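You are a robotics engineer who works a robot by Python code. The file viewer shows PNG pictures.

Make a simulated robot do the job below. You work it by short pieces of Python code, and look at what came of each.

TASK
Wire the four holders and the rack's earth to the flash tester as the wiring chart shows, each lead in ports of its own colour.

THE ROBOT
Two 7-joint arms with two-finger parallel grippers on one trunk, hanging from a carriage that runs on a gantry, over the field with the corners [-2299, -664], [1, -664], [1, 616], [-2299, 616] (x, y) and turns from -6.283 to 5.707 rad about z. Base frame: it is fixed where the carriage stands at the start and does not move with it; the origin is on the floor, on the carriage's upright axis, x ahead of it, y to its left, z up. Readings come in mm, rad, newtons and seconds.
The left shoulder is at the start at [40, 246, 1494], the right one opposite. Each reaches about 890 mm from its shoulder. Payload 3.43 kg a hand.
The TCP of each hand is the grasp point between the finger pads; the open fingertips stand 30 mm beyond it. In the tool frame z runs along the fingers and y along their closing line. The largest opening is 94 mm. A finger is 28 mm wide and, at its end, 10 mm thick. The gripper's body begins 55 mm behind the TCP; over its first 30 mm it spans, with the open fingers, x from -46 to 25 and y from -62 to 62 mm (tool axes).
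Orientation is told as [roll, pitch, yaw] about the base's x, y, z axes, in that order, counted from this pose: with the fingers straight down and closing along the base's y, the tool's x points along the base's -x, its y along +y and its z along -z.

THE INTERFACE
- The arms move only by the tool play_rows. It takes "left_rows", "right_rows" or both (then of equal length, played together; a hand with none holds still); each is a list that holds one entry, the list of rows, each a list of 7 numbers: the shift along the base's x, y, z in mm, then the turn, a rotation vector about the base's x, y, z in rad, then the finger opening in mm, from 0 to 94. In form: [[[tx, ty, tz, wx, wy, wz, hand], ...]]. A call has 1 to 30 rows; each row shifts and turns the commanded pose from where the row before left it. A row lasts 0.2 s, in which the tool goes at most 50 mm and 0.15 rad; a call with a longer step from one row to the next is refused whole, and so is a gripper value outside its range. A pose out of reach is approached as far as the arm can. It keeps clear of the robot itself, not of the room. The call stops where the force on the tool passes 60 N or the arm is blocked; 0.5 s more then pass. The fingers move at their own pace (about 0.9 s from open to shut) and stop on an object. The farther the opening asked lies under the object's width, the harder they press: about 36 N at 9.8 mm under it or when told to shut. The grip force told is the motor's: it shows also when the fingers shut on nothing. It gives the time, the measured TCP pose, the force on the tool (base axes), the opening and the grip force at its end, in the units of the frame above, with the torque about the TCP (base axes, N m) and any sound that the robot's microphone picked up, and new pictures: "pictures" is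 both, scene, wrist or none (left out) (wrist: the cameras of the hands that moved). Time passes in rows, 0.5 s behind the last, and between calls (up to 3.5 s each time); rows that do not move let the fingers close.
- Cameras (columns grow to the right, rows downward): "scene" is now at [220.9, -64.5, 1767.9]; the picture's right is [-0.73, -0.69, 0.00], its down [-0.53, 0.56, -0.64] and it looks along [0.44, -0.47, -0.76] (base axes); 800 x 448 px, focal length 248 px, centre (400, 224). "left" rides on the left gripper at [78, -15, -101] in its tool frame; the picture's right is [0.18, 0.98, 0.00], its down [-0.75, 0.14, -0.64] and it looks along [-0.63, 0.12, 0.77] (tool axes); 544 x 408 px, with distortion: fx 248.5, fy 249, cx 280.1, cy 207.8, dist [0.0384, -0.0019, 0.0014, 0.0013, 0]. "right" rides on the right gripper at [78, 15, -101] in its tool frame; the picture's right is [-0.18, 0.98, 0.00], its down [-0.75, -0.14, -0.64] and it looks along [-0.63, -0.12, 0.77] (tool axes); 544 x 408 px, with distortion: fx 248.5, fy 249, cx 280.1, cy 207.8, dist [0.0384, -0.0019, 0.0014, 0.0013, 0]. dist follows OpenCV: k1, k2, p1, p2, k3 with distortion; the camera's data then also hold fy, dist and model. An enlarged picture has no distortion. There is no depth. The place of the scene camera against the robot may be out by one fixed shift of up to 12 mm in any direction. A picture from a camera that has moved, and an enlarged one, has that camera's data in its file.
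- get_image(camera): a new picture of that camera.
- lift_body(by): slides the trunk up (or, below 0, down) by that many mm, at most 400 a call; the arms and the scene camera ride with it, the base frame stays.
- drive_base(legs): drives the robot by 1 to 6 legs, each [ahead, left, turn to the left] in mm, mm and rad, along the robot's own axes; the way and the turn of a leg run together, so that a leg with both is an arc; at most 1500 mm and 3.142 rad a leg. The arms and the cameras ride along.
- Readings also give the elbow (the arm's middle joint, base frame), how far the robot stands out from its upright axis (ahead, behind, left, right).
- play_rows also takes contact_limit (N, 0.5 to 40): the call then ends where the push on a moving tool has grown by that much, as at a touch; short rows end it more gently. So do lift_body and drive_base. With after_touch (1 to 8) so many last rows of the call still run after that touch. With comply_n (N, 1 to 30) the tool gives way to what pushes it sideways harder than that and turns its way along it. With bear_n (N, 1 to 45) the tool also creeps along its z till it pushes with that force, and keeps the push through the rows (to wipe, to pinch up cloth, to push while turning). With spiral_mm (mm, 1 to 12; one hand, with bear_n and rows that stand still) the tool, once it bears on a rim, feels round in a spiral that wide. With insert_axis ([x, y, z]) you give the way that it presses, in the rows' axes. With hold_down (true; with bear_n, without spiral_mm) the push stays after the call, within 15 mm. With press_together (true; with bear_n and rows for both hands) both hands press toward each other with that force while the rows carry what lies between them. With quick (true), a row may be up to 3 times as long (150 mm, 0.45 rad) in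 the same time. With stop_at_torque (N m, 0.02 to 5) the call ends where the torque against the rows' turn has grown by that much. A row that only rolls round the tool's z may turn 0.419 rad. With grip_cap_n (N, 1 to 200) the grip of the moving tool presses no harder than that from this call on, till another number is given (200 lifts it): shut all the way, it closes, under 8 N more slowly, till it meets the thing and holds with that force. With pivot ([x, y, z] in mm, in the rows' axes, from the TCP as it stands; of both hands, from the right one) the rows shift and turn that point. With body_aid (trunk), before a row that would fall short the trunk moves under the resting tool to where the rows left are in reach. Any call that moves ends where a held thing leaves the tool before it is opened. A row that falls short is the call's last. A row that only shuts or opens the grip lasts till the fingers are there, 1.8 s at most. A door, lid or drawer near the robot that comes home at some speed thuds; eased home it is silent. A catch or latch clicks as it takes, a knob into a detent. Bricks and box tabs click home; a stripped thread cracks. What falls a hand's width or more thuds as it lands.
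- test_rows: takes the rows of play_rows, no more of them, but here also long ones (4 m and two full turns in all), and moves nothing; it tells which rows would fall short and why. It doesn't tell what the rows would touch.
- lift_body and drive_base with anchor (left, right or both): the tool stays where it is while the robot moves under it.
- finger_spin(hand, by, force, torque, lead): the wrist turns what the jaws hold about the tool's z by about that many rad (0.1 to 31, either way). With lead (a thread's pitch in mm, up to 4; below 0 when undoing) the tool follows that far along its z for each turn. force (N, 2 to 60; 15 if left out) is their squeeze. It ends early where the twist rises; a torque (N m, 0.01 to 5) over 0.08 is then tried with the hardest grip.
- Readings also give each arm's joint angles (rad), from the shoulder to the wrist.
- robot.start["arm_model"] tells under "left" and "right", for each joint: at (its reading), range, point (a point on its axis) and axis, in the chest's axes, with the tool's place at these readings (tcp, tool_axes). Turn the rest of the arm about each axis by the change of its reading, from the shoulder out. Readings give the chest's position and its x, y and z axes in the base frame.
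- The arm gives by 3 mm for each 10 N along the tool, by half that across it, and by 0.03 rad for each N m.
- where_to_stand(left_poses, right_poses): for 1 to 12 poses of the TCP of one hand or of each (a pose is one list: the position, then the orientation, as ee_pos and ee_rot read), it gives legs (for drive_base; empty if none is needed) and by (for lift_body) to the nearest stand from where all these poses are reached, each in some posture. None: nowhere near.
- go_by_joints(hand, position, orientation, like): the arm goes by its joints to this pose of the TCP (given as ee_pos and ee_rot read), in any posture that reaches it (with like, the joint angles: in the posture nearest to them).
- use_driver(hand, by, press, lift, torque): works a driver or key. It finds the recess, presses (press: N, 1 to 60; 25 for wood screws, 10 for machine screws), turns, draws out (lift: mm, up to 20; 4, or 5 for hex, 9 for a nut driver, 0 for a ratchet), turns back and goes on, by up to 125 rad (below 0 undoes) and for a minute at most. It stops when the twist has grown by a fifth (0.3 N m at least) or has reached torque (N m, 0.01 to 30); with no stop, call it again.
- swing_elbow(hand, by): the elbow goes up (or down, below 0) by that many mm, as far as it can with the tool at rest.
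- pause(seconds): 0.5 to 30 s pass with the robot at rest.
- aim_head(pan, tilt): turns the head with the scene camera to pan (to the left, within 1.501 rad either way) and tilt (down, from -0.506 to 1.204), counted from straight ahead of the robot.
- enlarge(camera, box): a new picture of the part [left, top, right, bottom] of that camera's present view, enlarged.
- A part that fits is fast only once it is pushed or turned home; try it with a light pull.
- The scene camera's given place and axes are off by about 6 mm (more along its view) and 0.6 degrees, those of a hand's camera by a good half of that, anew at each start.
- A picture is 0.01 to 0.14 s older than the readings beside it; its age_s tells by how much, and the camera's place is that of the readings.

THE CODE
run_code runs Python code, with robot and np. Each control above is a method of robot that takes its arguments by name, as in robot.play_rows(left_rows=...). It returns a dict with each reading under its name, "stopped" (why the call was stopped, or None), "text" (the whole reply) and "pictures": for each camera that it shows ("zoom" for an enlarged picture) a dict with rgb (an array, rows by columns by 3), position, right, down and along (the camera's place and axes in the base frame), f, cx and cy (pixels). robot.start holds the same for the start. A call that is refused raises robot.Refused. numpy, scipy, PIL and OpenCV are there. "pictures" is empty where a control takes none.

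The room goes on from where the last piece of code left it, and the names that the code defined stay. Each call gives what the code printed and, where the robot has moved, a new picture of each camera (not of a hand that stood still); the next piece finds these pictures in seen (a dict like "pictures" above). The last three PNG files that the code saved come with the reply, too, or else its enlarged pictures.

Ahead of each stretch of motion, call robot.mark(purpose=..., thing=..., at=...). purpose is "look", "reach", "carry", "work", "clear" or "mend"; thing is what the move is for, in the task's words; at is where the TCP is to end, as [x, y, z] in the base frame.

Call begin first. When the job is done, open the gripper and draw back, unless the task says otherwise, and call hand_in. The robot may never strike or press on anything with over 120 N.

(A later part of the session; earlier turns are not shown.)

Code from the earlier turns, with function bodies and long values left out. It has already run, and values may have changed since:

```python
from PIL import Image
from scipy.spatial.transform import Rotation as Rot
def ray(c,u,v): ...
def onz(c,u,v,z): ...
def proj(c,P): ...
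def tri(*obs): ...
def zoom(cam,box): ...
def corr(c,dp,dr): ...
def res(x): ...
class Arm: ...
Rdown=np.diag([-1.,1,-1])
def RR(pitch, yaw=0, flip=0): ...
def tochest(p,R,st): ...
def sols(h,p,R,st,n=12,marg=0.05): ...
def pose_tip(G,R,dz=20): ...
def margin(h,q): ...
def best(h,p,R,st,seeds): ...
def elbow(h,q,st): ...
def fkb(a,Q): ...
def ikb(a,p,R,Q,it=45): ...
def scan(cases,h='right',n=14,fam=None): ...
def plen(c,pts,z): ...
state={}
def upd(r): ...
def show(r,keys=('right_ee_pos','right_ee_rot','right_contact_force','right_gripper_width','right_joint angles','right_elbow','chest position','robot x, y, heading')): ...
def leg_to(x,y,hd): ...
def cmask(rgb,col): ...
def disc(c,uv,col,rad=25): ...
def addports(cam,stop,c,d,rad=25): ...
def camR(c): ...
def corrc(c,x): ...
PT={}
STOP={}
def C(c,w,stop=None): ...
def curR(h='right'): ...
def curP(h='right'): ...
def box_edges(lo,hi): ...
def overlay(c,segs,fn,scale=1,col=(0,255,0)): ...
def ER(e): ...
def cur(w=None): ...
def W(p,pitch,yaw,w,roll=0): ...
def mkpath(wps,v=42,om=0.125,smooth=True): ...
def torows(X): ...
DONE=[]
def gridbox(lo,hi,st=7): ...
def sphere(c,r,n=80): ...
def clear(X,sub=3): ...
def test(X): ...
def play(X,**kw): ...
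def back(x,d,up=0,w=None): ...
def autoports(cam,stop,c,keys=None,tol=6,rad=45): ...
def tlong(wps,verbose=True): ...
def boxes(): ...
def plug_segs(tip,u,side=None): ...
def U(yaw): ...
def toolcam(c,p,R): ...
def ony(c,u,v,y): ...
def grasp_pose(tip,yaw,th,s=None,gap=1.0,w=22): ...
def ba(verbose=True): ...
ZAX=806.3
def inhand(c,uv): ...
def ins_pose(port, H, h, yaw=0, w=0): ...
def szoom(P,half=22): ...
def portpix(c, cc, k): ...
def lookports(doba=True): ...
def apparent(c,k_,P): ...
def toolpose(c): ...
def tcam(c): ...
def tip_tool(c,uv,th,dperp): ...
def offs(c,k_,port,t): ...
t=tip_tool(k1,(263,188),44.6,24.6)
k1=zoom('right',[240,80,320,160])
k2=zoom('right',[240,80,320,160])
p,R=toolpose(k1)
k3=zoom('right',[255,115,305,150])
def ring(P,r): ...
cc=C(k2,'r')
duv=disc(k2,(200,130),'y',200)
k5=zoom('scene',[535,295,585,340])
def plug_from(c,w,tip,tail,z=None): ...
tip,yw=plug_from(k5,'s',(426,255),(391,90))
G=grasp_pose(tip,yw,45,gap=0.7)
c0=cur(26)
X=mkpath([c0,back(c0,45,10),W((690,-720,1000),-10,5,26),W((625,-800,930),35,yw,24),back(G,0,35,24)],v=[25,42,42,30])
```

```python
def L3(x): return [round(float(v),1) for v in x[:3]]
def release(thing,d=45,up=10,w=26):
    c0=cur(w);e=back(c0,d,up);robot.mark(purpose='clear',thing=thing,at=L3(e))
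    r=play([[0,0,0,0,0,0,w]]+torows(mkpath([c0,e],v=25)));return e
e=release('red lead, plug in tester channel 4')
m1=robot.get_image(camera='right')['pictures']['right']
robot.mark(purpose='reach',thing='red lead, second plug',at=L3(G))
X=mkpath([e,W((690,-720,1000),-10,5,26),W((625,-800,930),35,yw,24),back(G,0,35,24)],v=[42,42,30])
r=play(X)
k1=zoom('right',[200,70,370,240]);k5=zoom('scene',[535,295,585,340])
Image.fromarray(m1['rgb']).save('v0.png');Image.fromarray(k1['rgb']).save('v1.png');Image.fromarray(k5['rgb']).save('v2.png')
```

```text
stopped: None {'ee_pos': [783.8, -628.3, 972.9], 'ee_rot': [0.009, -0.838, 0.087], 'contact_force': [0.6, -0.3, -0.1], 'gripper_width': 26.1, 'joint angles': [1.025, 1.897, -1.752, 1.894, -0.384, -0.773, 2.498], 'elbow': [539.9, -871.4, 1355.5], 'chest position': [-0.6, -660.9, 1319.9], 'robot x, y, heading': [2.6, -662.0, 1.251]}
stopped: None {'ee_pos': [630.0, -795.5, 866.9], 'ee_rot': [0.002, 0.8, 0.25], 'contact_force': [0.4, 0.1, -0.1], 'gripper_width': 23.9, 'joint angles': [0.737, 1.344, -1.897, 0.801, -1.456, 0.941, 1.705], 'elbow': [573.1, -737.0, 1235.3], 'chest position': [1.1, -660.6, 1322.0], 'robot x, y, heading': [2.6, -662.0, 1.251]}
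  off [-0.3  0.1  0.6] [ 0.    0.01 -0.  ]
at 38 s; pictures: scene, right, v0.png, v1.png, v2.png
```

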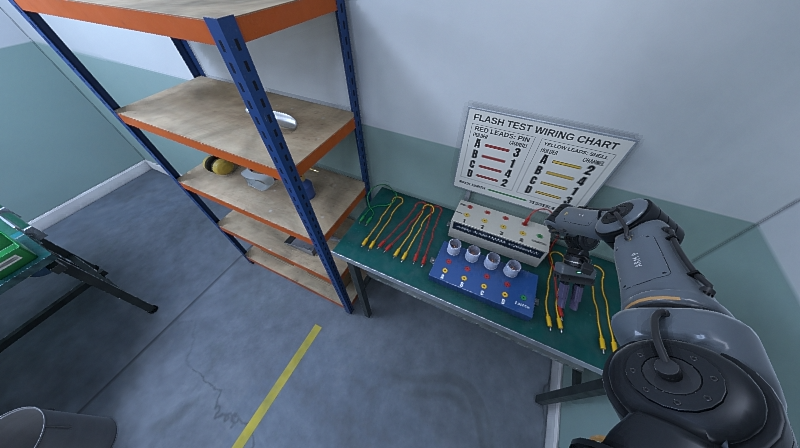

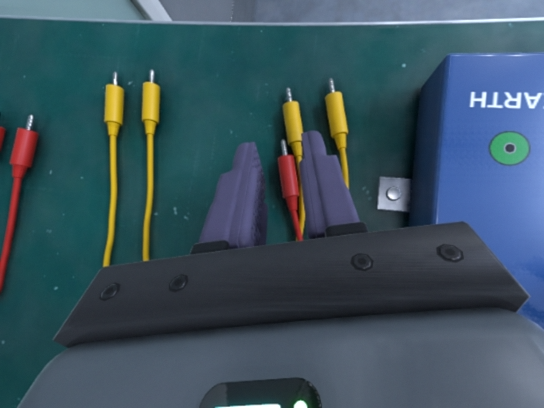

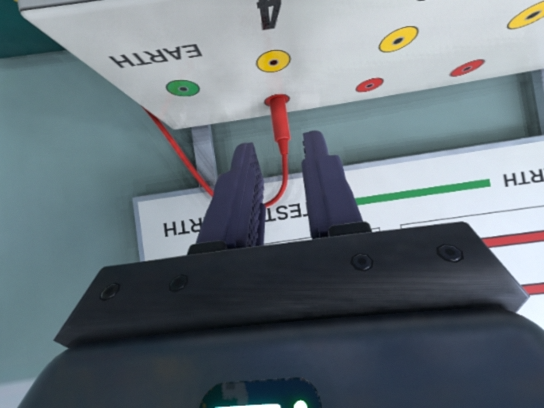

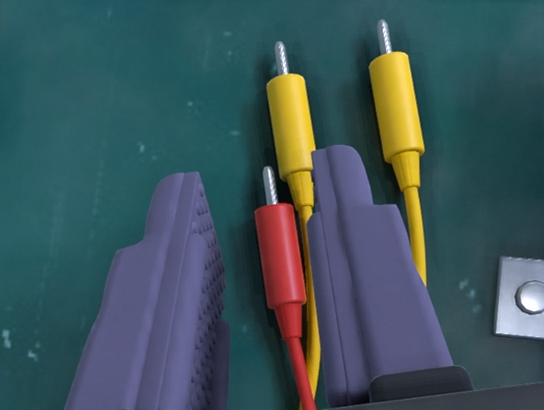

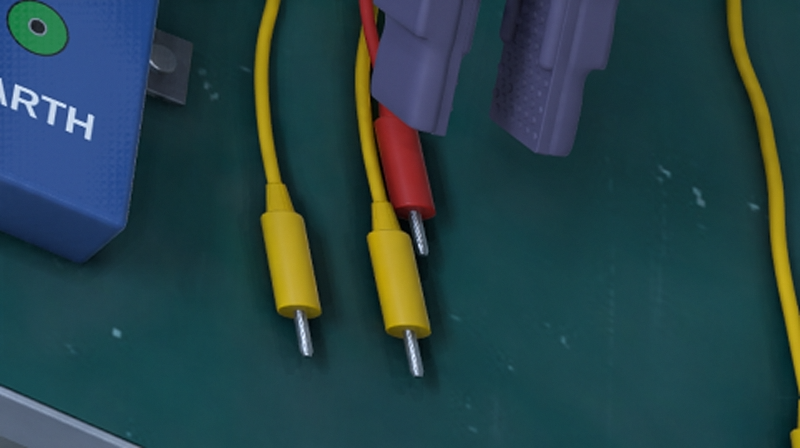

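```python
def pose_now(c=None):
    # best estimate: mean of the TCP reading and the camera's pose
    c=c or robot.get_image(camera='right')['pictures']['right'];p,R=toolpose(c);e=Rot.from_matrix(R@Rdown.T).as_euler('xyz')
    return np.r_[(p+curP())/2,(e+state['right_ee_rot'])/2,state['right_gripper_width']]
def plug_w(c,tip,tail,now):
    # plug seen by the hand camera, put into the frame of the pose estimate 'now'
    t_=C(tcam(c),'r');R=ER(now[3:6]);d=dict(t_);d['position']=now[:3]+R@t_['position']
    for k in('right','down','along'): d[k]=R@t_[k]
    a=onz(d,*tip,ZAX);b=onz(d,*tail,ZAX);v=b-a;y=float(np.degrees(np.arctan2(v[1],v[0])))
    print('tip',a.round(1),'len',np.linalg.norm(v).round(1),'yaw',round(y,1));return a,y
now=pose_now(k1);print(now,toolpose(k1)[0],curP())
tip,yw=plug_w(k1,(268,167),(293,338),now)
G=grasp_pose(tip,yw,45,gap=0.7,w=20);n_=U(yw+90)
A=G.copy();A[2]+=5.3;B=A.copy();B[:3]-=15*n_;B[5]+=np.radians(3);G2=B.copy();G2[2]=G[2]
X=np.vstack([mkpath([now,A],v=12),mkpath([A,B],v=5,smooth=False)[1:],mkpath([B,G2],v=3,smooth=False)[1:]]);test(X)
r=play(X)
k1=zoom('right',[200,70,370,240]);k5=zoom('scene',[535,295,585,340])
```

```text
[ 629.81 -795.77  866.89    0.      0.8     0.25   23.9 ] [ 629.61 -796.05  866.88] [ 630.  -795.5  866.9]
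tip [ 583.5 -808.   806.3] len 53.2 yaw 14.7
test: every row is in reach
rows 11 clear {('fing', 'bench'): 0.7, ('wrist', 'tester'): 18.0}
stopped: None {'ee_pos': [635.2, -810.3, 834.2], 'ee_rot': [0.012, 0.79, 0.323], 'contact_force': [-0.5, 1.3, 12.0], 'gripper_width': 20.4, 'joint angles': [0.782, 1.271, -2.142, 0.771, -1.237, 1.058, 1.778], 'elbow': [569.3, -721.9, 1218.8], 'chest position': [1.2, -662.4, 1317.9], 'robot x, y, heading': [2.6, -662.0, 1.251]}
  off [ 1.  -0.2  2.9] [0.01 0.01 0.01]
at 40 s; pictures: scene, right, 087_zoom.png, 088_zoom.png
```

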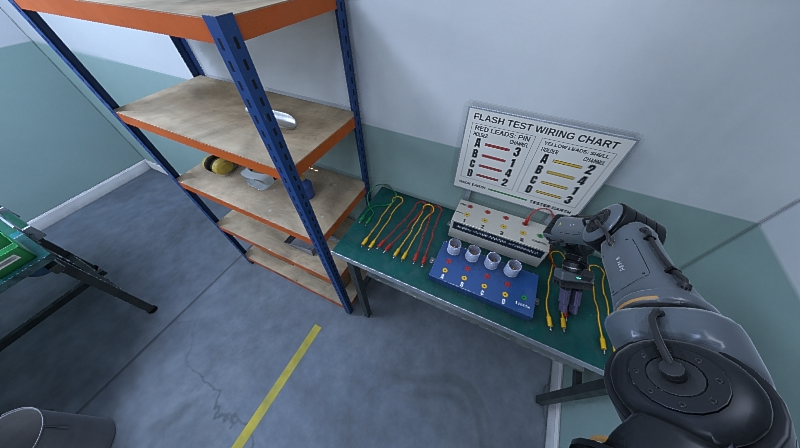

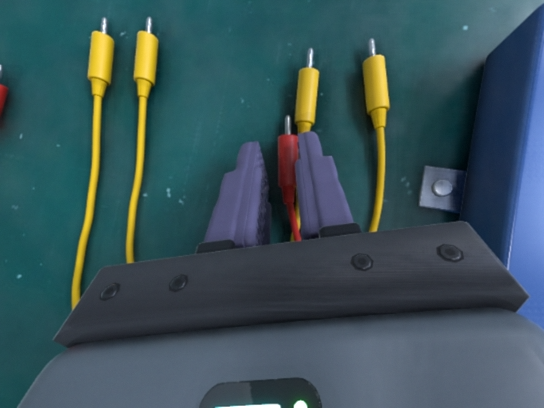

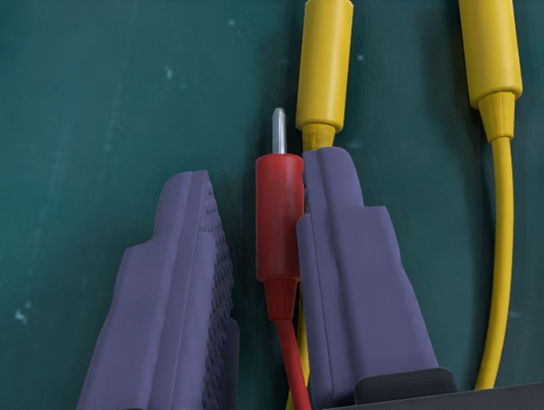

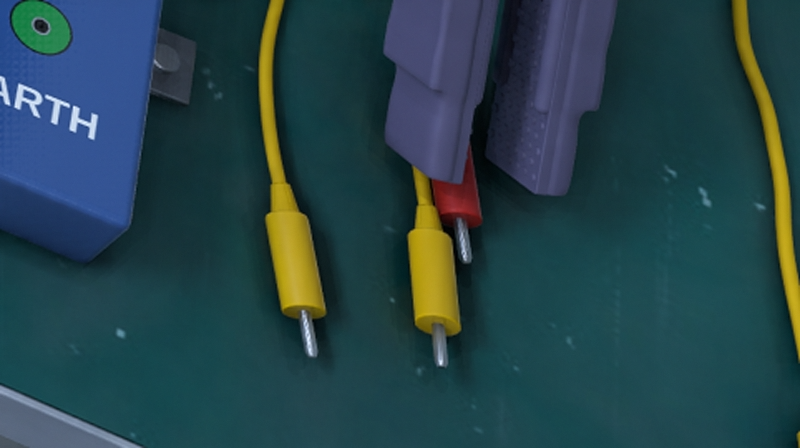

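```python
robot.mark(purpose='mend',thing='red lead, second plug',at=[640,-828,831])
r=play([[0,0,5,0,0,0,20],[0,0,5,0,0,0,20]])
k1=zoom('right',[230,90,340,240]);k5=zoom('scene',[545,300,580,335])
now=pose_now(k1);print(now)
```

```text
stopped: None {'ee_pos': [634.1, -808.6, 838.7], 'ee_rot': [0.009, 0.787, 0.323], 'contact_force': [-0.9, 0.4, 0.0], 'gripper_width': 20.4, 'joint angles': [0.805, 1.297, -2.129, 0.798, -1.26, 1.026, 1.772], 'elbow': [572.1, -728.4, 1223.8], 'chest position': [1.0, -661.0, 1318.4], 'robot x, y, heading': [2.6, -662.0, 1.251]}
[ 634.29 -809.5   838.4     0.01    0.79    0.32   20.4 ]
at 41 s; pictures: scene, right, 091_zoom.png, 092_zoom.png
```

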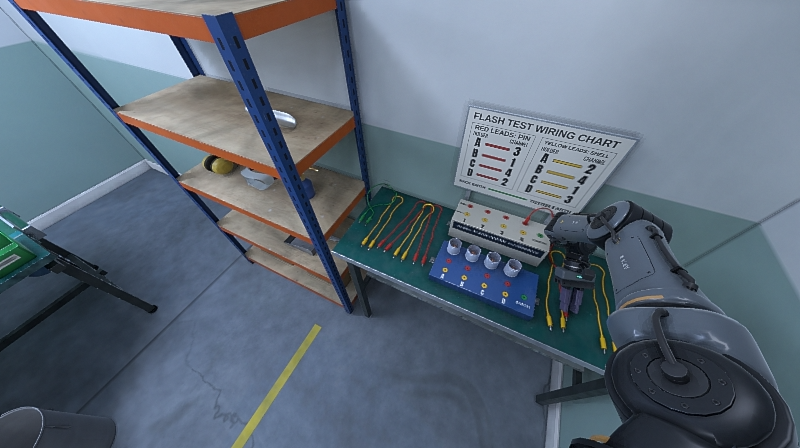

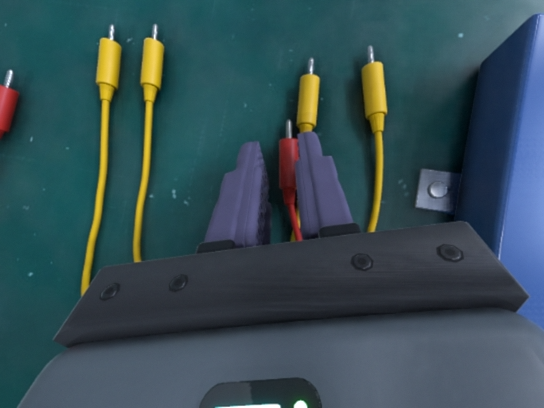

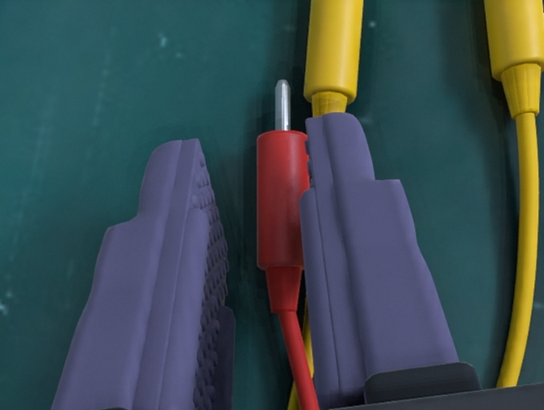

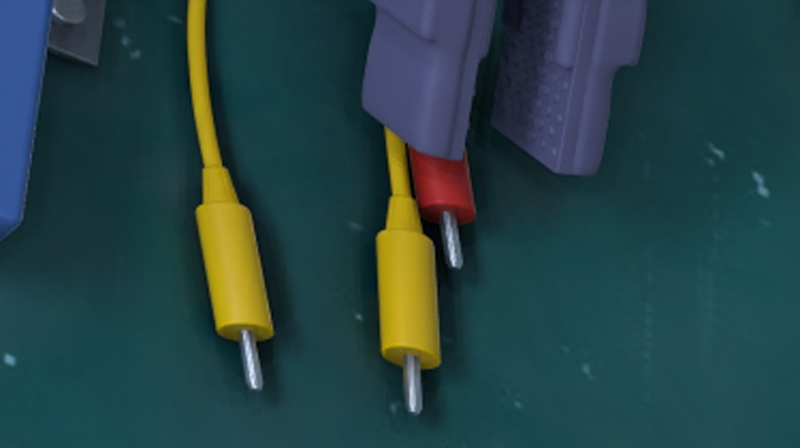

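```python
n_=U(18+90)
r=play([[0,0,2.5,0,0,0,20]]+[[*(-n_[:2]*4.5),0,0,0,0,20]]*4)
k1=zoom('right',[230,90,340,240]);k5=zoom('scene',[545,300,580,335])
now=pose_now(k1);print(now)
```

```text
stopped: None {'ee_pos': [638.1, -828.7, 841.8], 'ee_rot': [0.01, 0.788, 0.324], 'contact_force': [-1.2, -0.9, 2.3], 'gripper_width': 20.3, 'joint angles': [0.777, 1.288, -2.168, 0.754, -1.248, 1.08, 1.735], 'elbow': [570.6, -727.2, 1220.2], 'chest position': [0.8, -661.2, 1318.5], 'robot x, y, heading': [2.6, -662.0, 1.251]}
[ 639.33 -828.41  841.94    0.01    0.79    0.32   20.3 ]
at 43 s; pictures: scene, right, 095_zoom.png, 096_zoom.png
```

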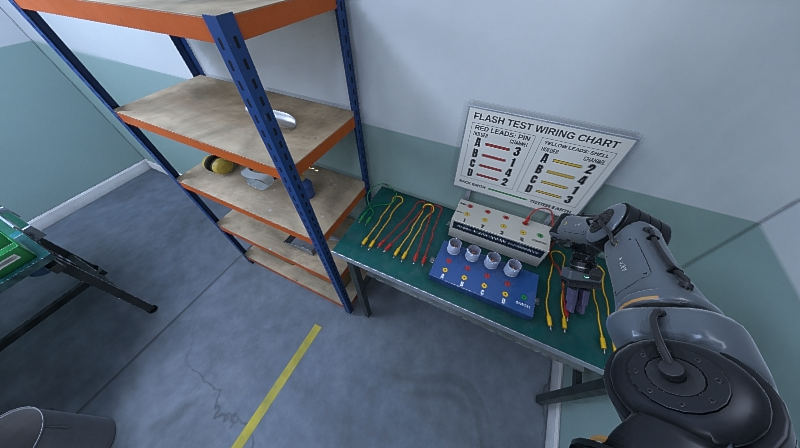

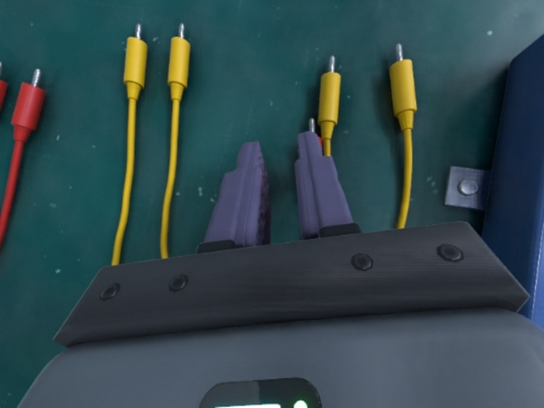

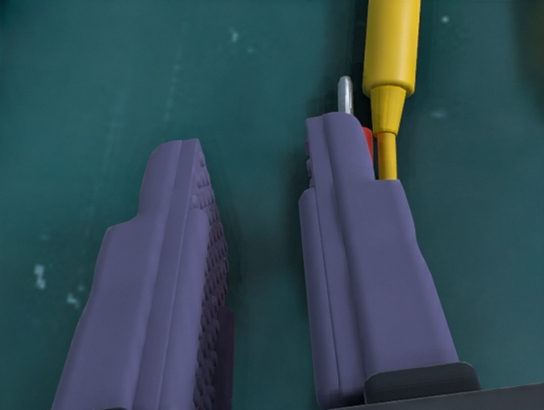

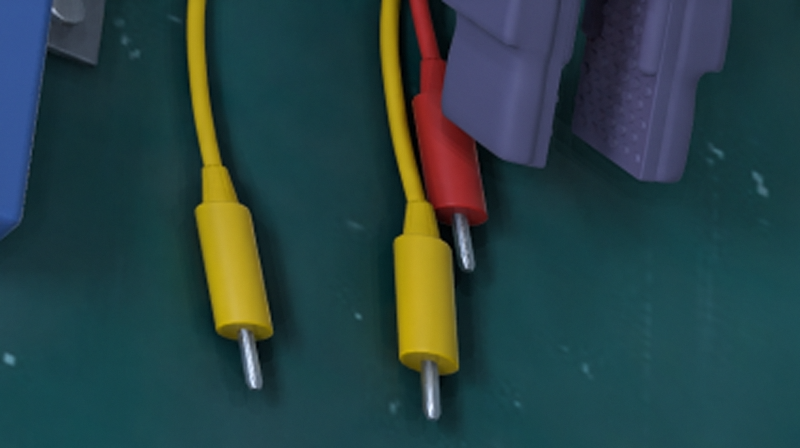

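```python
tip,yw=plug_from(k5,'s',(469,271),(433,58))
ty,yy=plug_from(k5,'s',(432,419),(419,201))
R=ER(now[3:6])
for nm,pt in [('K1 inner',(-14,10.2,30)),('K1 outer',(-14,20.2,30)),('K2 inner',(14,10.2,30))]:
    P=now[:3]+R@pt;print(nm,P,'s',(P-tip)@U(yw)-13.7,'l',(P-tip)@U(yw+90))
for uv in [(418,200),(403,150),(393,90),(389,40),(390,0)]:
    P=onz(C(k5,'s'),*uv,804);print('cable s,l',round((P-tip)@U(yw)-13.7,1),round((P-tip)@U(yw+90),1))
segs=[(now[:3]+R@a,now[:3]+R@b) for a,b in box_edges((-14,10.2,10),(14,20.2,30))+box_edges((-14,-20.2,10),(14,-10.2,30))]+plug_segs(tip,U(yw))
overlay(C(k5,'s'),segs,'v0.png',1.6)
k6=zoom('scene',[520,190,620,300]);Image.fromarray(k6['rgb']).save('v1.png')
```

```text
tip [ 586.3 -821.8  806.3] len 54.6 yaw 11.4
tip [ 545.4 -815.7  806.3] len 54.3 yaw 6.1
K1 inner [ 625.29 -822.08  810.91] s 24.431457692546527 l -8.00224716216187
K1 outer [ 622.18 -812.57  810.97] s 23.262554253171157 l 1.9290075853666153
K2 inner [ 606.54 -828.35  830.74] s 4.815336463880023 l -10.434859179030566
cable s,l 2.8 8.0
cable s,l 15.2 9.7
cable s,l 30.8 9.8
cable s,l 44.5 8.8
cable s,l 55.9 7.0
at 43 s; pictures: v0.png, v1.png
```

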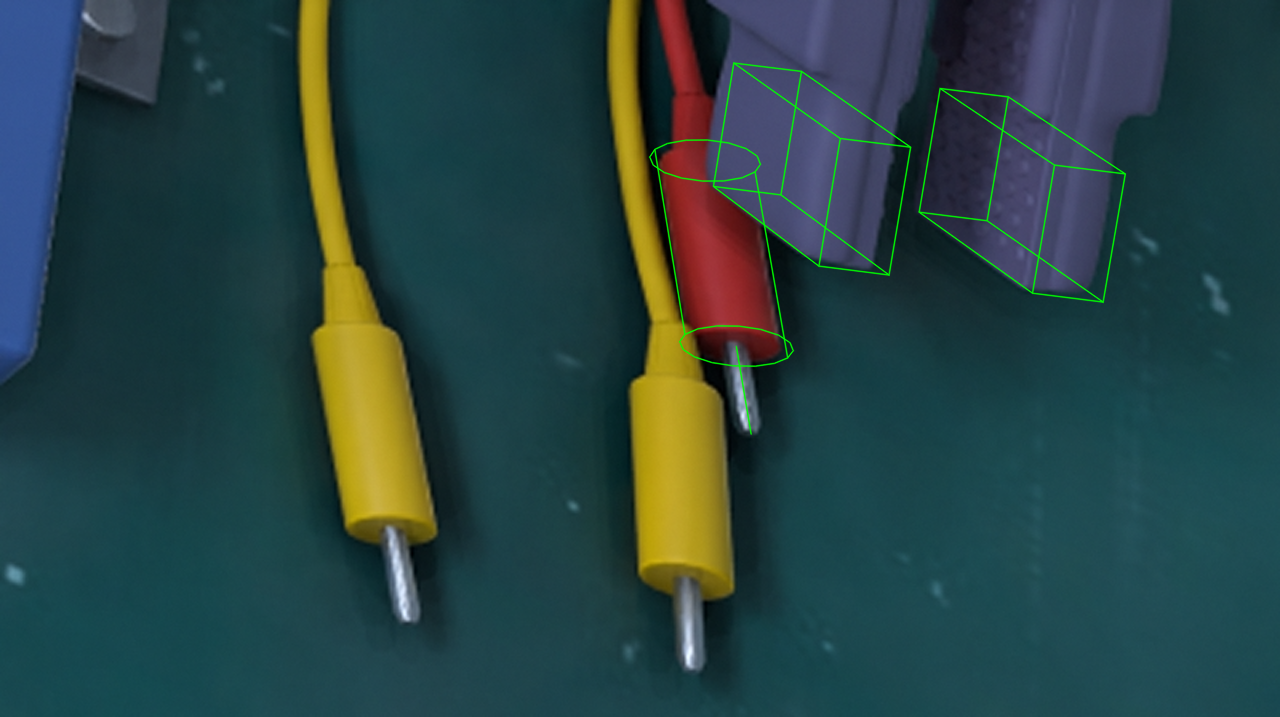

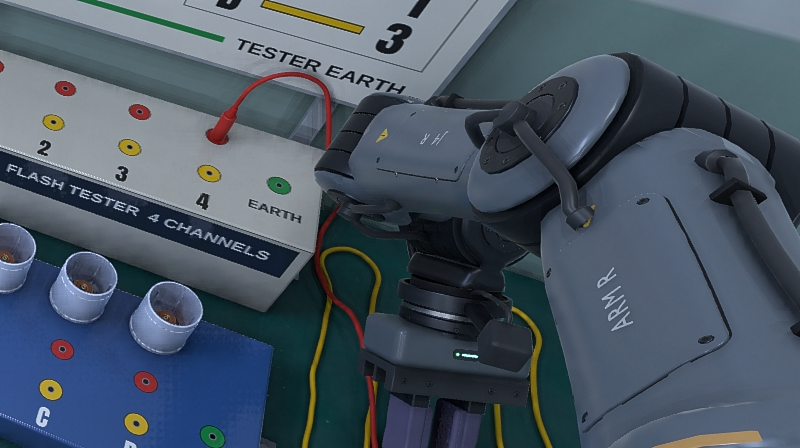

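```python
G=grasp_pose(tip,yw,45,gap=0.7,w=20);n_=U(yw+90)
A=G.copy();A[2]=836.0
a=now.copy();a[6]=20
X=mkpath([a,back(a,0,6),back(A,0,11),A],v=[5,8,5]);test(X)
r=play(X)
k1=zoom('right',[230,90,340,240]);k5=zoom('scene',[545,300,580,335])
now=pose_now(k1);print(now)
```

```text
test: every row is in reach
rows 8 clear {('fing', 'bench'): 5.4}
stopped: None {'ee_pos': [633.5, -810.1, 834.9], 'ee_rot': [-0.003, 0.786, 0.198], 'contact_force': [0.1, -0.1, -0.6], 'gripper_width': 20.4, 'joint angles': [0.726, 1.288, -2.082, 0.752, -1.229, 1.119, 1.85], 'elbow': [569.4, -733.1, 1216.4], 'chest position': [0.9, -661.1, 1318.5], 'robot x, y, heading': [2.6, -662.0, 1.251]}
  off [-0.4  2.1 -1.1] [-0.  0. -0.]
[ 633.37 -810.79  834.98   -0.      0.79    0.2    20.4 ]
at 45 s; pictures: scene, right, 101_zoom.png, 102_zoom.png
```

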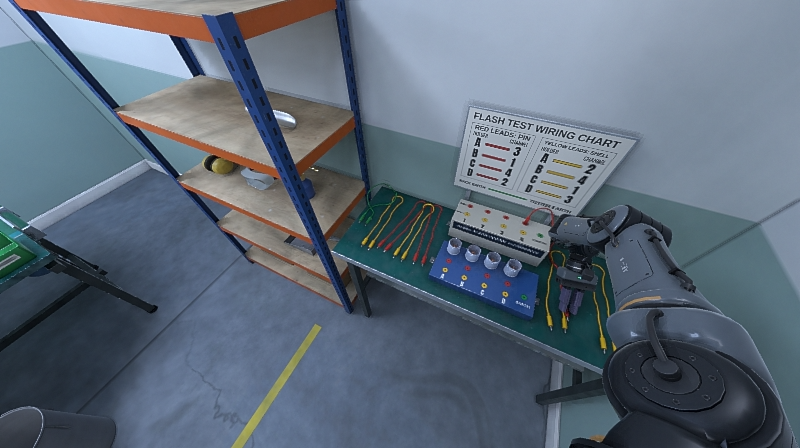

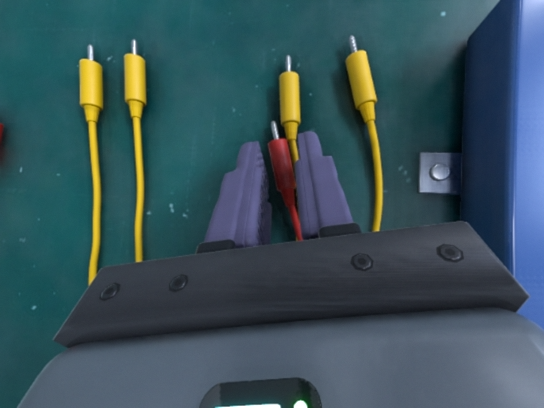

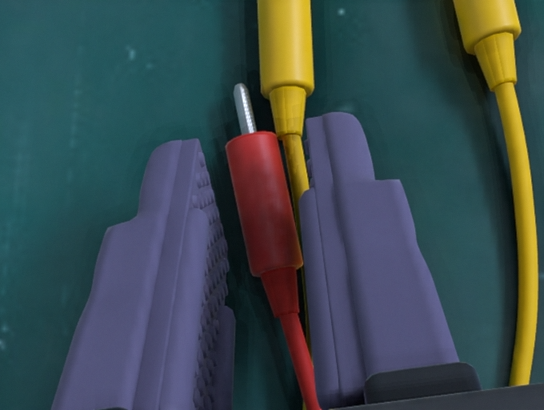

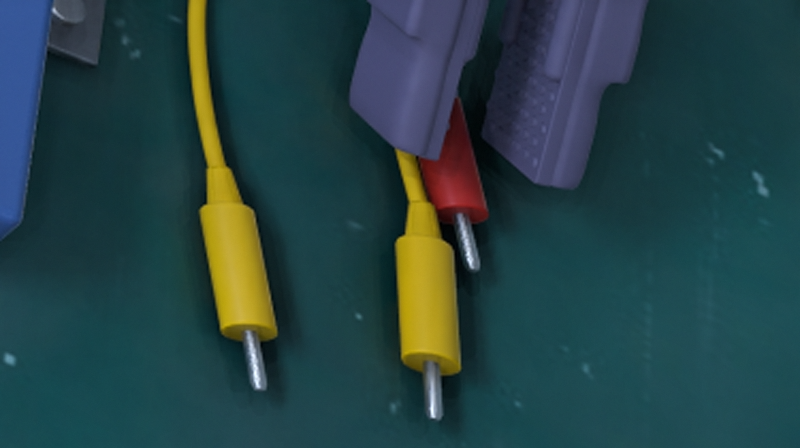

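```python
n_=U(13+90)
r=play([[0,0,6,0,0,0,20],[*(-n_[:2]*5.0),0,0,0,0.04,20],[0,0,-3,0,0,0,20],[0,0,-2.5,0,0,0,20]])
k1=zoom('right',[230,90,340,240]);k5=zoom('scene',[545,300,580,335])
now=pose_now(k1);print(now)
```

```text
stopped: None {'ee_pos': [635.0, -817.7, 836.4], 'ee_rot': [0.002, 0.786, 0.236], 'contact_force': [-0.3, 0.5, 0.3], 'gripper_width': 20.4, 'joint angles': [0.733, 1.288, -2.101, 0.75, -1.236, 1.107, 1.812], 'elbow': [572.2, -734.1, 1215.3], 'chest position': [0.8, -661.0, 1318.5], 'robot x, y, heading': [2.6, -662.0, 1.251]}
[ 635.45 -817.98  837.07   -0.      0.78    0.23   20.4 ]
at 46 s; pictures: scene, right, 105_zoom.png, 106_zoom.png
```

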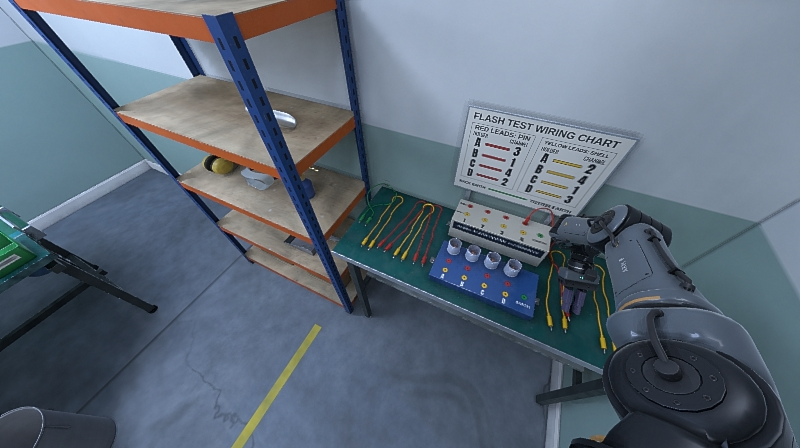

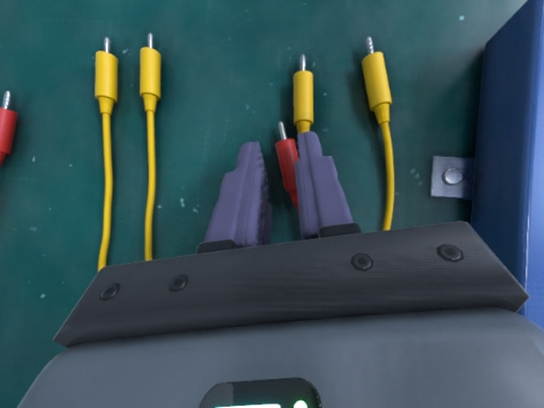

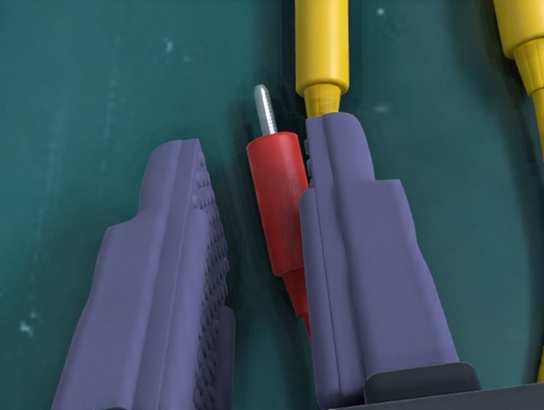

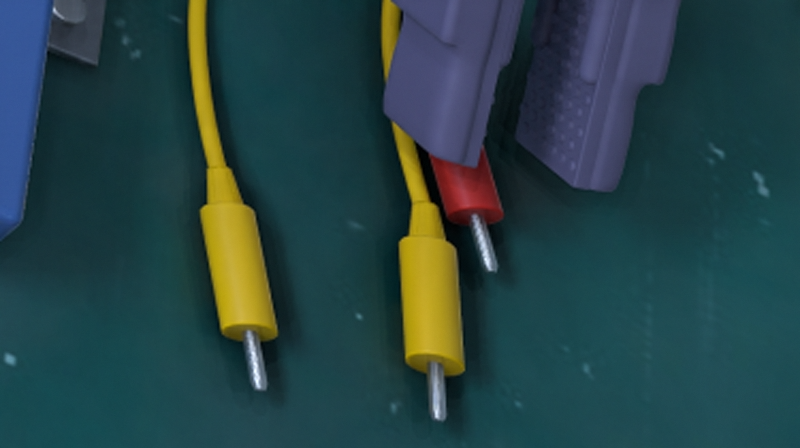

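```python
r=play([[*(n_[:2]*1.0),-1.8,0,0,0.05,20],[0,0,0,0,0,0,0]],grip_cap_n=14);print(r['right_gripper_force'])
k1=zoom('right',[230,90,340,240]);
if 10<r['right_gripper_width']<14.5:
    n_=U(17+90)
    r=play([[0,0,4,0,0,0,0],[*(-n_[:2]*5),4,0,0,0,0],[*(-n_[:2]*10),0,0,0,0,0],[*(-n_[:2]*10),-2,0,0,0,0],[*(-n_[:2]*5),-4,0,0,0,0]])
k2=zoom('right',[230,90,340,240]);k5=zoom('scene',[545,300,590,340])
now=pose_now(k2);print(now)
```

```text
stopped: None {'ee_pos': [634.7, -817.5, 834.9], 'ee_rot': [-0.001, 0.784, 0.289], 'contact_force': [0.1, 0.2, 0.1], 'gripper_width': 11.0, 'joint angles': [0.757, 1.286, -2.108, 0.766, -1.246, 1.056, 1.782], 'elbow': [570.9, -728.8, 1216.6], 'chest position': [0.9, -661.0, 1318.5], 'robot x, y, heading': [2.6, -662.0, 1.251]}
15.9
stopped: None {'ee_pos': [643.3, -842.4, 837.7], 'ee_rot': [0.0, 0.786, 0.292], 'contact_force': [0.4, -0.2, 1.0], 'gripper_width': 11.0, 'joint angles': [0.695, 1.258, -2.173, 0.682, -1.199, 1.161, 1.744], 'elbow': [566.7, -731.8, 1209.4], 'chest position': [0.7, -661.0, 1318.5], 'robot x, y, heading': [2.6, -662.0, 1.251]}
[ 643.9  -843.39  837.72   -0.      0.79    0.29   11.  ]
at 48 s; pictures: scene, right, 109_zoom.png, 111_zoom.png, 112_zoom.png
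```

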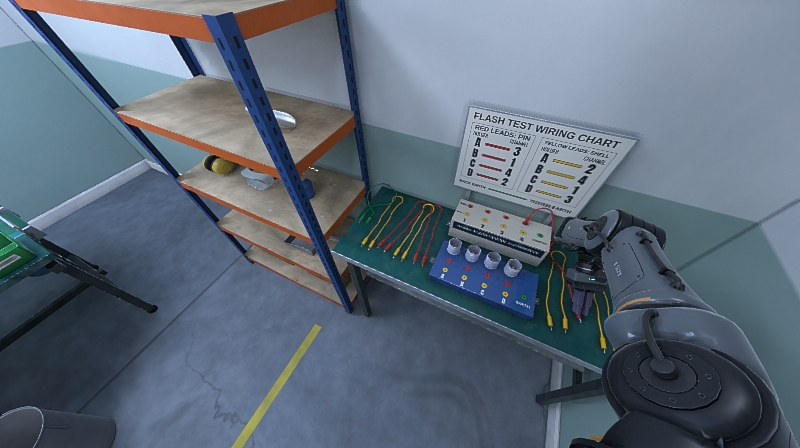

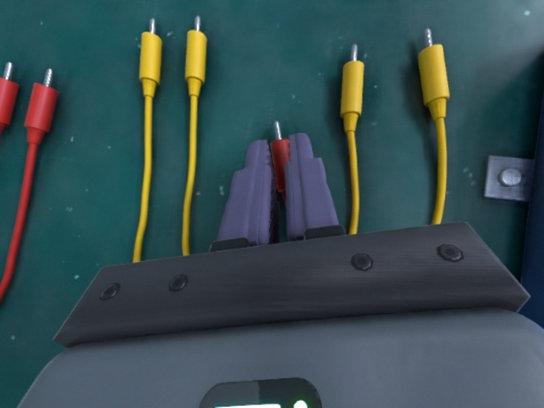

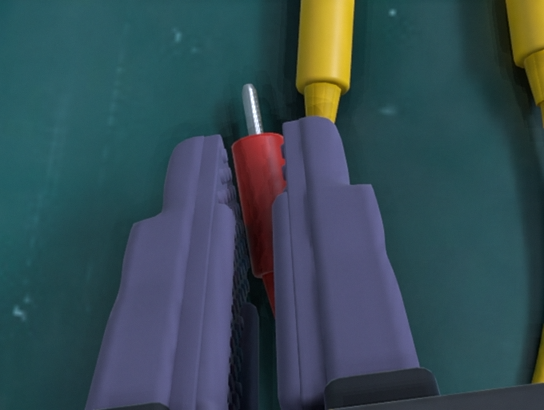

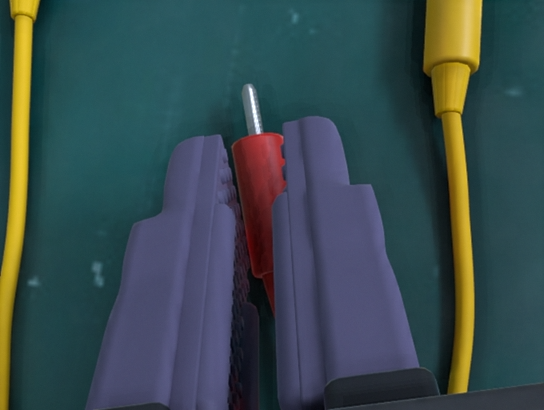

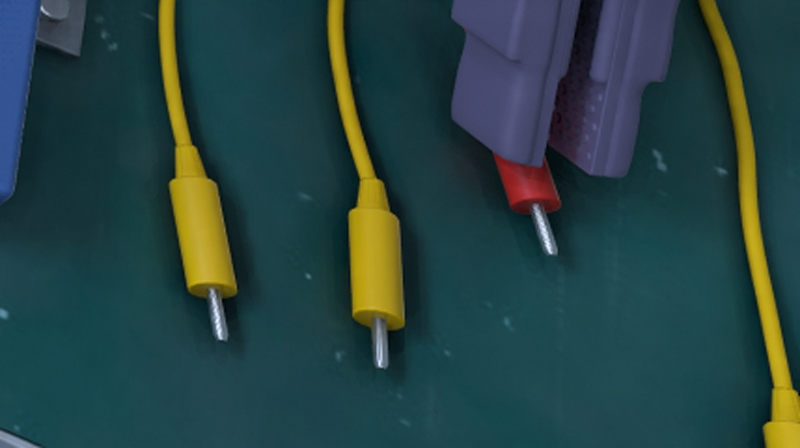

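```python
r=play([[0,0,-2.7,0,0,0,0],[0,0,0,0,0,0,20],[1.2,0.4,-2.0,0,0,0.02,20],[0.5,0.2,-1.8,0,0,0.02,20]],grip_cap_n=200)
k1=zoom('right',[230,90,340,240]);now=pose_now(k1);print(now)
```

```text
stopped: None {'ee_pos': [646.9, -844.0, 830.6], 'ee_rot': [0.001, 0.787, 0.324], 'contact_force': [-0.6, 0.0, 3.3], 'gripper_width': 19.8, 'joint angles': [0.691, 1.227, -2.204, 0.653, -1.178, 1.173, 1.735], 'elbow': [565.6, -724.1, 1199.7], 'chest position': [1.0, -661.0, 1318.5], 'robot x, y, heading': [2.6, -662.0, 1.251]}
[ 646.69 -843.87  831.11    0.      0.79    0.32   19.8 ]
at 50 s; pictures: scene, right, 115_zoom.png
```

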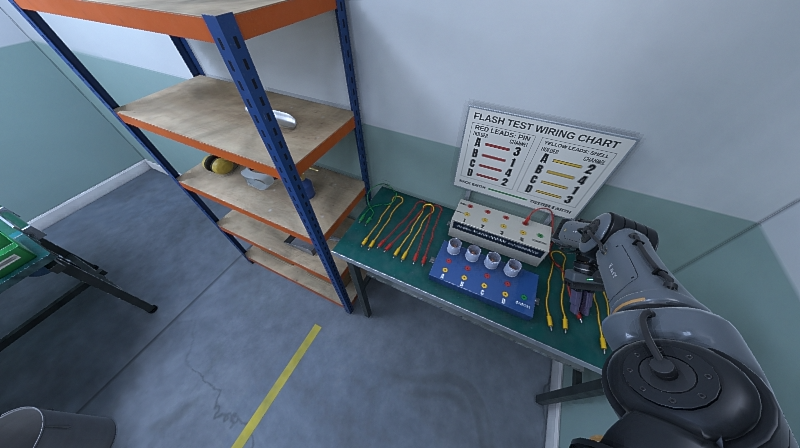

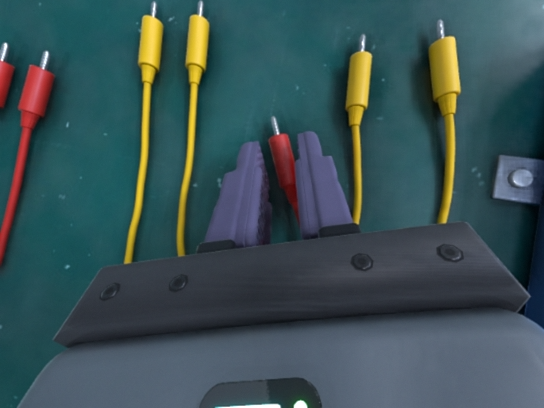

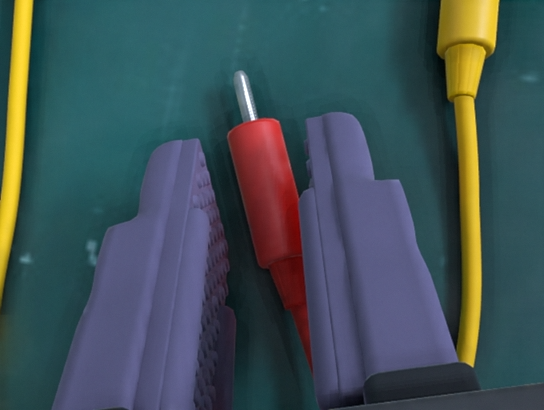

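```python
tip,yw=plug_w(k1,(239,71),(295,307),now)
G=grasp_pose(tip,yw-1.5,45,gap=1.0,w=20);print(G-now)
d=G-now
r=play([[d[0],d[1],1.3,0,0,d[5],20],[0,0,0,0,0,0,0]]);print(r['right_gripper_force'])
k1=zoom('right',[240,90,320,170]);now=pose_now(k1);print(now)
```

```text
tip [ 600.8 -861.5  806.3] len 53.4 yaw 24.0
[-1.05  0.95  0.5  -0.   -0.    0.07  0.2 ]
stopped: None {'ee_pos': [644.3, -842.6, 832.5], 'ee_rot': [0.0, 0.781, 0.396], 'contact_force': [-0.3, -0.2, -0.5], 'gripper_width': 10.7, 'joint angles': [0.728, 1.258, -2.166, 0.714, -1.211, 1.056, 1.693], 'elbow': [569.3, -724.1, 1209.5], 'chest position': [0.9, -661.0, 1318.5], 'robot x, y, heading': [2.6, -662.0, 1.251]}
36.2
[ 644.69 -842.75  832.43   -0.      0.78    0.4    10.7 ]
at 51 s; pictures: scene, right, 118_zoom.png
```

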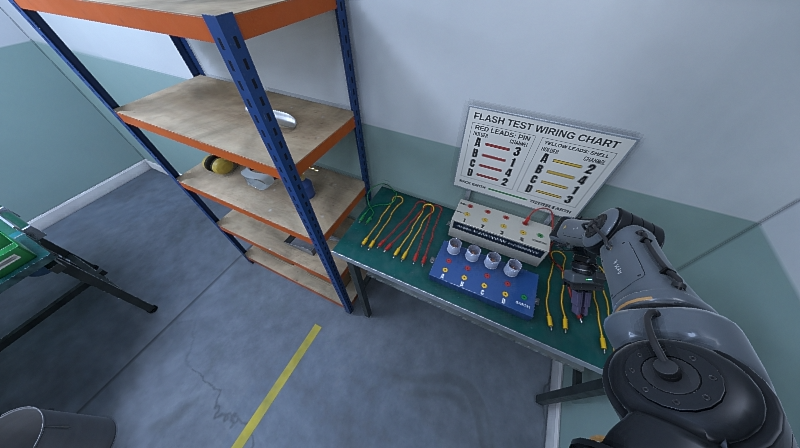

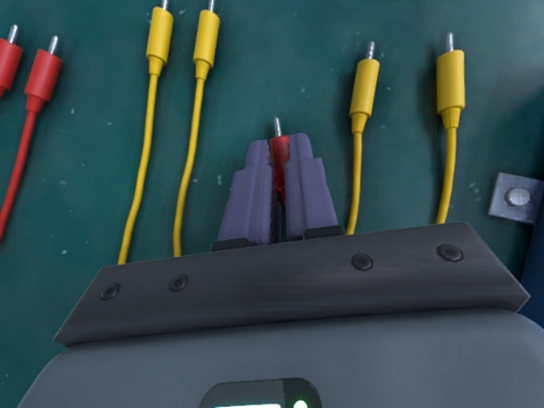

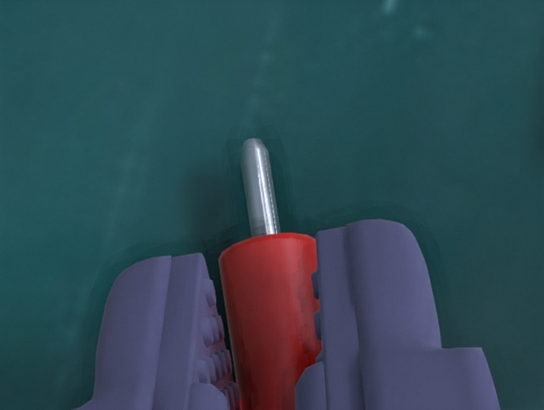

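```python
ZAX=806.7;ZB=799.9
def hold(c,uv,now):
    th=np.degrees(now[4]);t=tip_tool(c,uv,th,now[2]-ZAX);s=(RR(th)@(np.array([-14,0,30])-t))[0]-13.7
    print('t',t.round(1),'s',round(s,1),'th',round(th,1));return dict(t=t,th=th)
H=hold(k1,(253,139),now)
I=ins_pose('rC',H,8,20);E=ins_pose('rC',H,-13.7,20);print(clear([E]))
g=now.copy();g[6]=0
wps=[g,back(g,0,50),W((630,-740,985),10,20,0),W((595,-600,975),-35,20,0),back(I,0,25),I]
X=mkpath(wps,v=[25,42,42,35,15]);test(X)
```

```text
t [16.2 -0.3 52.2] s 23.4 th 44.7
{('fing', 'rack'): 3.5, ('fing', 'holderC'): 17.2}
test: every row is in reach
rows 19 clear {('fing', 'bench'): 1.3, ('fing', 'holderC'): 17.2}
at 51 s; pictures: scene
```

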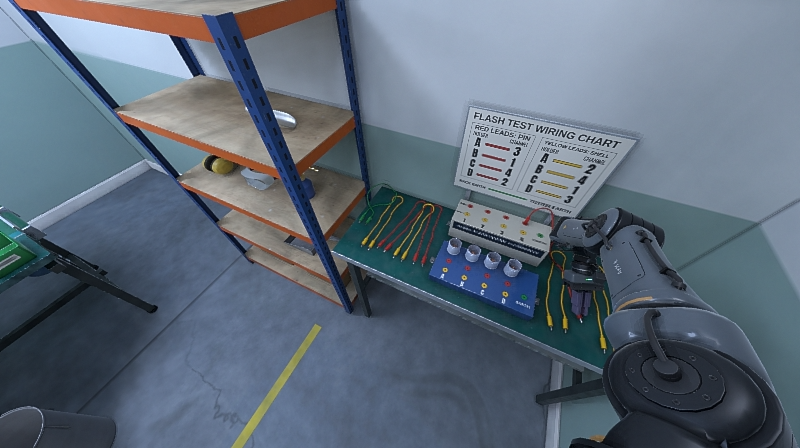

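```python
robot.mark(purpose='carry',thing='red lead, plug for holder C',at=L3(E))
r=play(X)
k_,pc=lookports();k1=zoom('right',[240,80,320,160]);print(STOP[('r',k_)],'offset',offs(pc,k_,'rC',H['t']),'tip px',proj(C(tcam(k1),'r'),H['t']))
k5=zoom('scene',[440,200,620,350])
Image.fromarray(k1['rgb']).save('v0.png');Image.fromarray(k5['rgb']).save('v1.png')
```

```text
stopped: None {'ee_pos': [593.1, -562.5, 891.2], 'ee_rot': [-0.003, -0.791, 0.345], 'contact_force': [0.0, 0.6, -0.6], 'gripper_width': 10.7, 'joint angles': [0.944, 1.644, -2.073, 2.189, 0.267, -1.138, 2.1], 'elbow': [568.4, -809.7, 1305.5], 'chest position': [0.9, -661.0, 1318.9], 'robot x, y, heading': [2.6, -662.0, 1.251]}
  off [0.9 1.8 0.8] [-0. -0. -0.]
ports seen {'rB': ([0.0, 4.0], 0.97), 'rC': ([2.0, 4.4], 0.93), 'yC': ([2.4, 7.1], 0.99), 'rD': ([3.8, 5.1], 0.97), 'yD': ([6.8, 8.8], 0.98), 'rA': ([-1.4, 3.6], 0.95), 'yB': ([-0.6, 6.0], 1.0)}
[-0.29 -0.4  -0.78  0.19  0.06  0.19] offset [ 0.41 -1.06 -7.98] tip px [253.4  190.07]
at 55 s; pictures: scene, right, v0.png, v1.png
```

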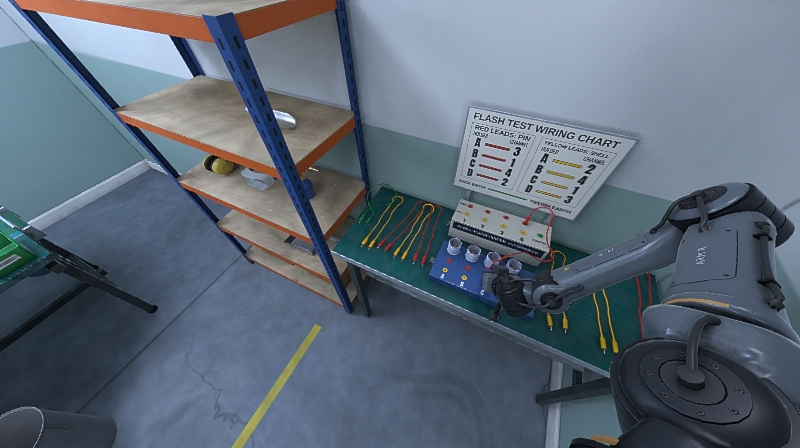

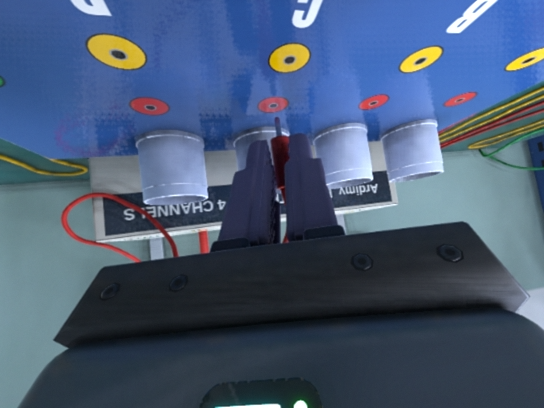

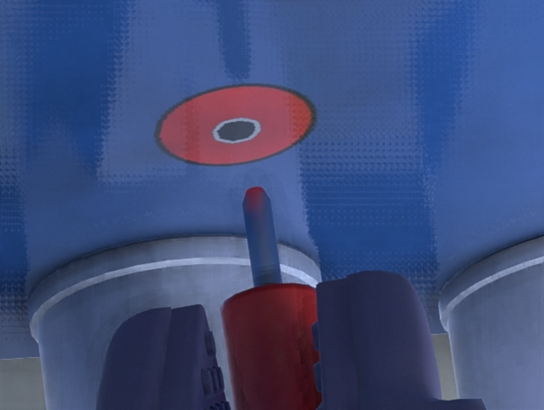

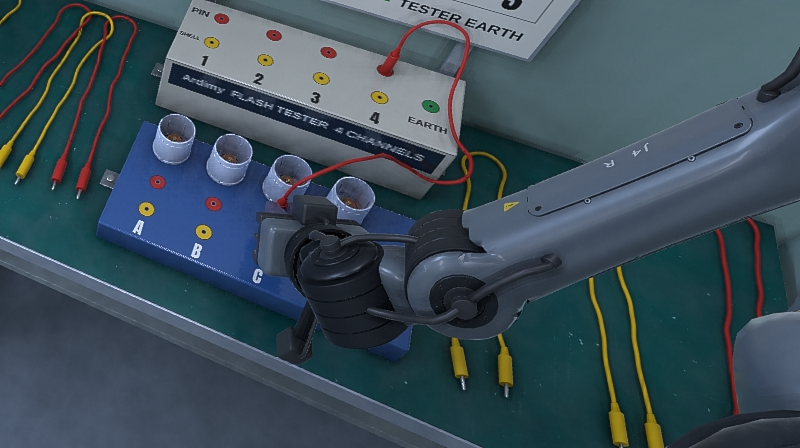

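```python
def insert(port,o,thing,force=20):
    e=curP()+o-[0,0,13.7];robot.mark(purpose='work',thing=thing,at=L3(e))
    dz=o[2]+1.5;n=max(1,int(np.ceil(-dz/6)))
    r=play([[o[0]/n,o[1]/n,dz/n,0,0,0,0]]*n)
    ka=zoom('right',[240,80,320,160])
    r=play([[0,0,0,0,0,0,0]]*3,bear_n=force,spiral_mm=4,insert_axis=[0,0,-1])
    print([l for l in r['text'].split('\n') if l.startswith(('heard','the right tool','right_mean'))])
    kb=zoom('right',[240,80,320,160]);p=pose_now(kb);print('tip - port',(p[:3]+ER(p[3:6])@H['t']-PT[port]).round(1))
    Image.fromarray(np.hstack([ka['rgb'],kb['rgb']])).save('v0.png');return r
r=insert('rC',offs(pc,k_,'rC',H['t']),'red lead, plug into holder C')
```

```text
stopped: None {'ee_pos': [592.3, -564.1, 884.8], 'ee_rot': [-0.003, -0.789, 0.345], 'contact_force': [-0.3, 0.1, -0.7], 'gripper_width': 10.7, 'joint angles': [0.927, 1.625, -2.084, 2.169, 0.304, -1.134, 2.089], 'elbow': [570.3, -804.7, 1299.3], 'chest position': [0.8, -661.0, 1318.9], 'robot x, y, heading': [2.6, -662.0, 1.251]}
stopped: stopped in row 3 (right hand): it sank and bears again, or is held from two sides; the commanded pose is now the measured one {'ee_pos': [591.0, -563.4, 868.9], 'ee_rot': [0.002, -0.854, 0.339], 'contact_force': [0.8, 0.5, -0.5], 'gripper_width': 10.7, 'joint angles': [0.846, 1.511, -2.154, 2.107, 0.707, -1.171, 1.85], 'elbow': [576.0, -776.6, 1273.8], 'chest position': [1.0, -660.9, 1318.5], 'robot x, y, heading': [2.6, -662.0, 1.251]}
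['right_mean force: [-2.0, -0.84, 8.19]', 'the right tool went since the first touch: [-0.7, -0.5, -13.5]', 'heard: snap']
tip - port [  2.1   1.1 -12.1]
at 60 s; pictures: scene, right, v0.png
```

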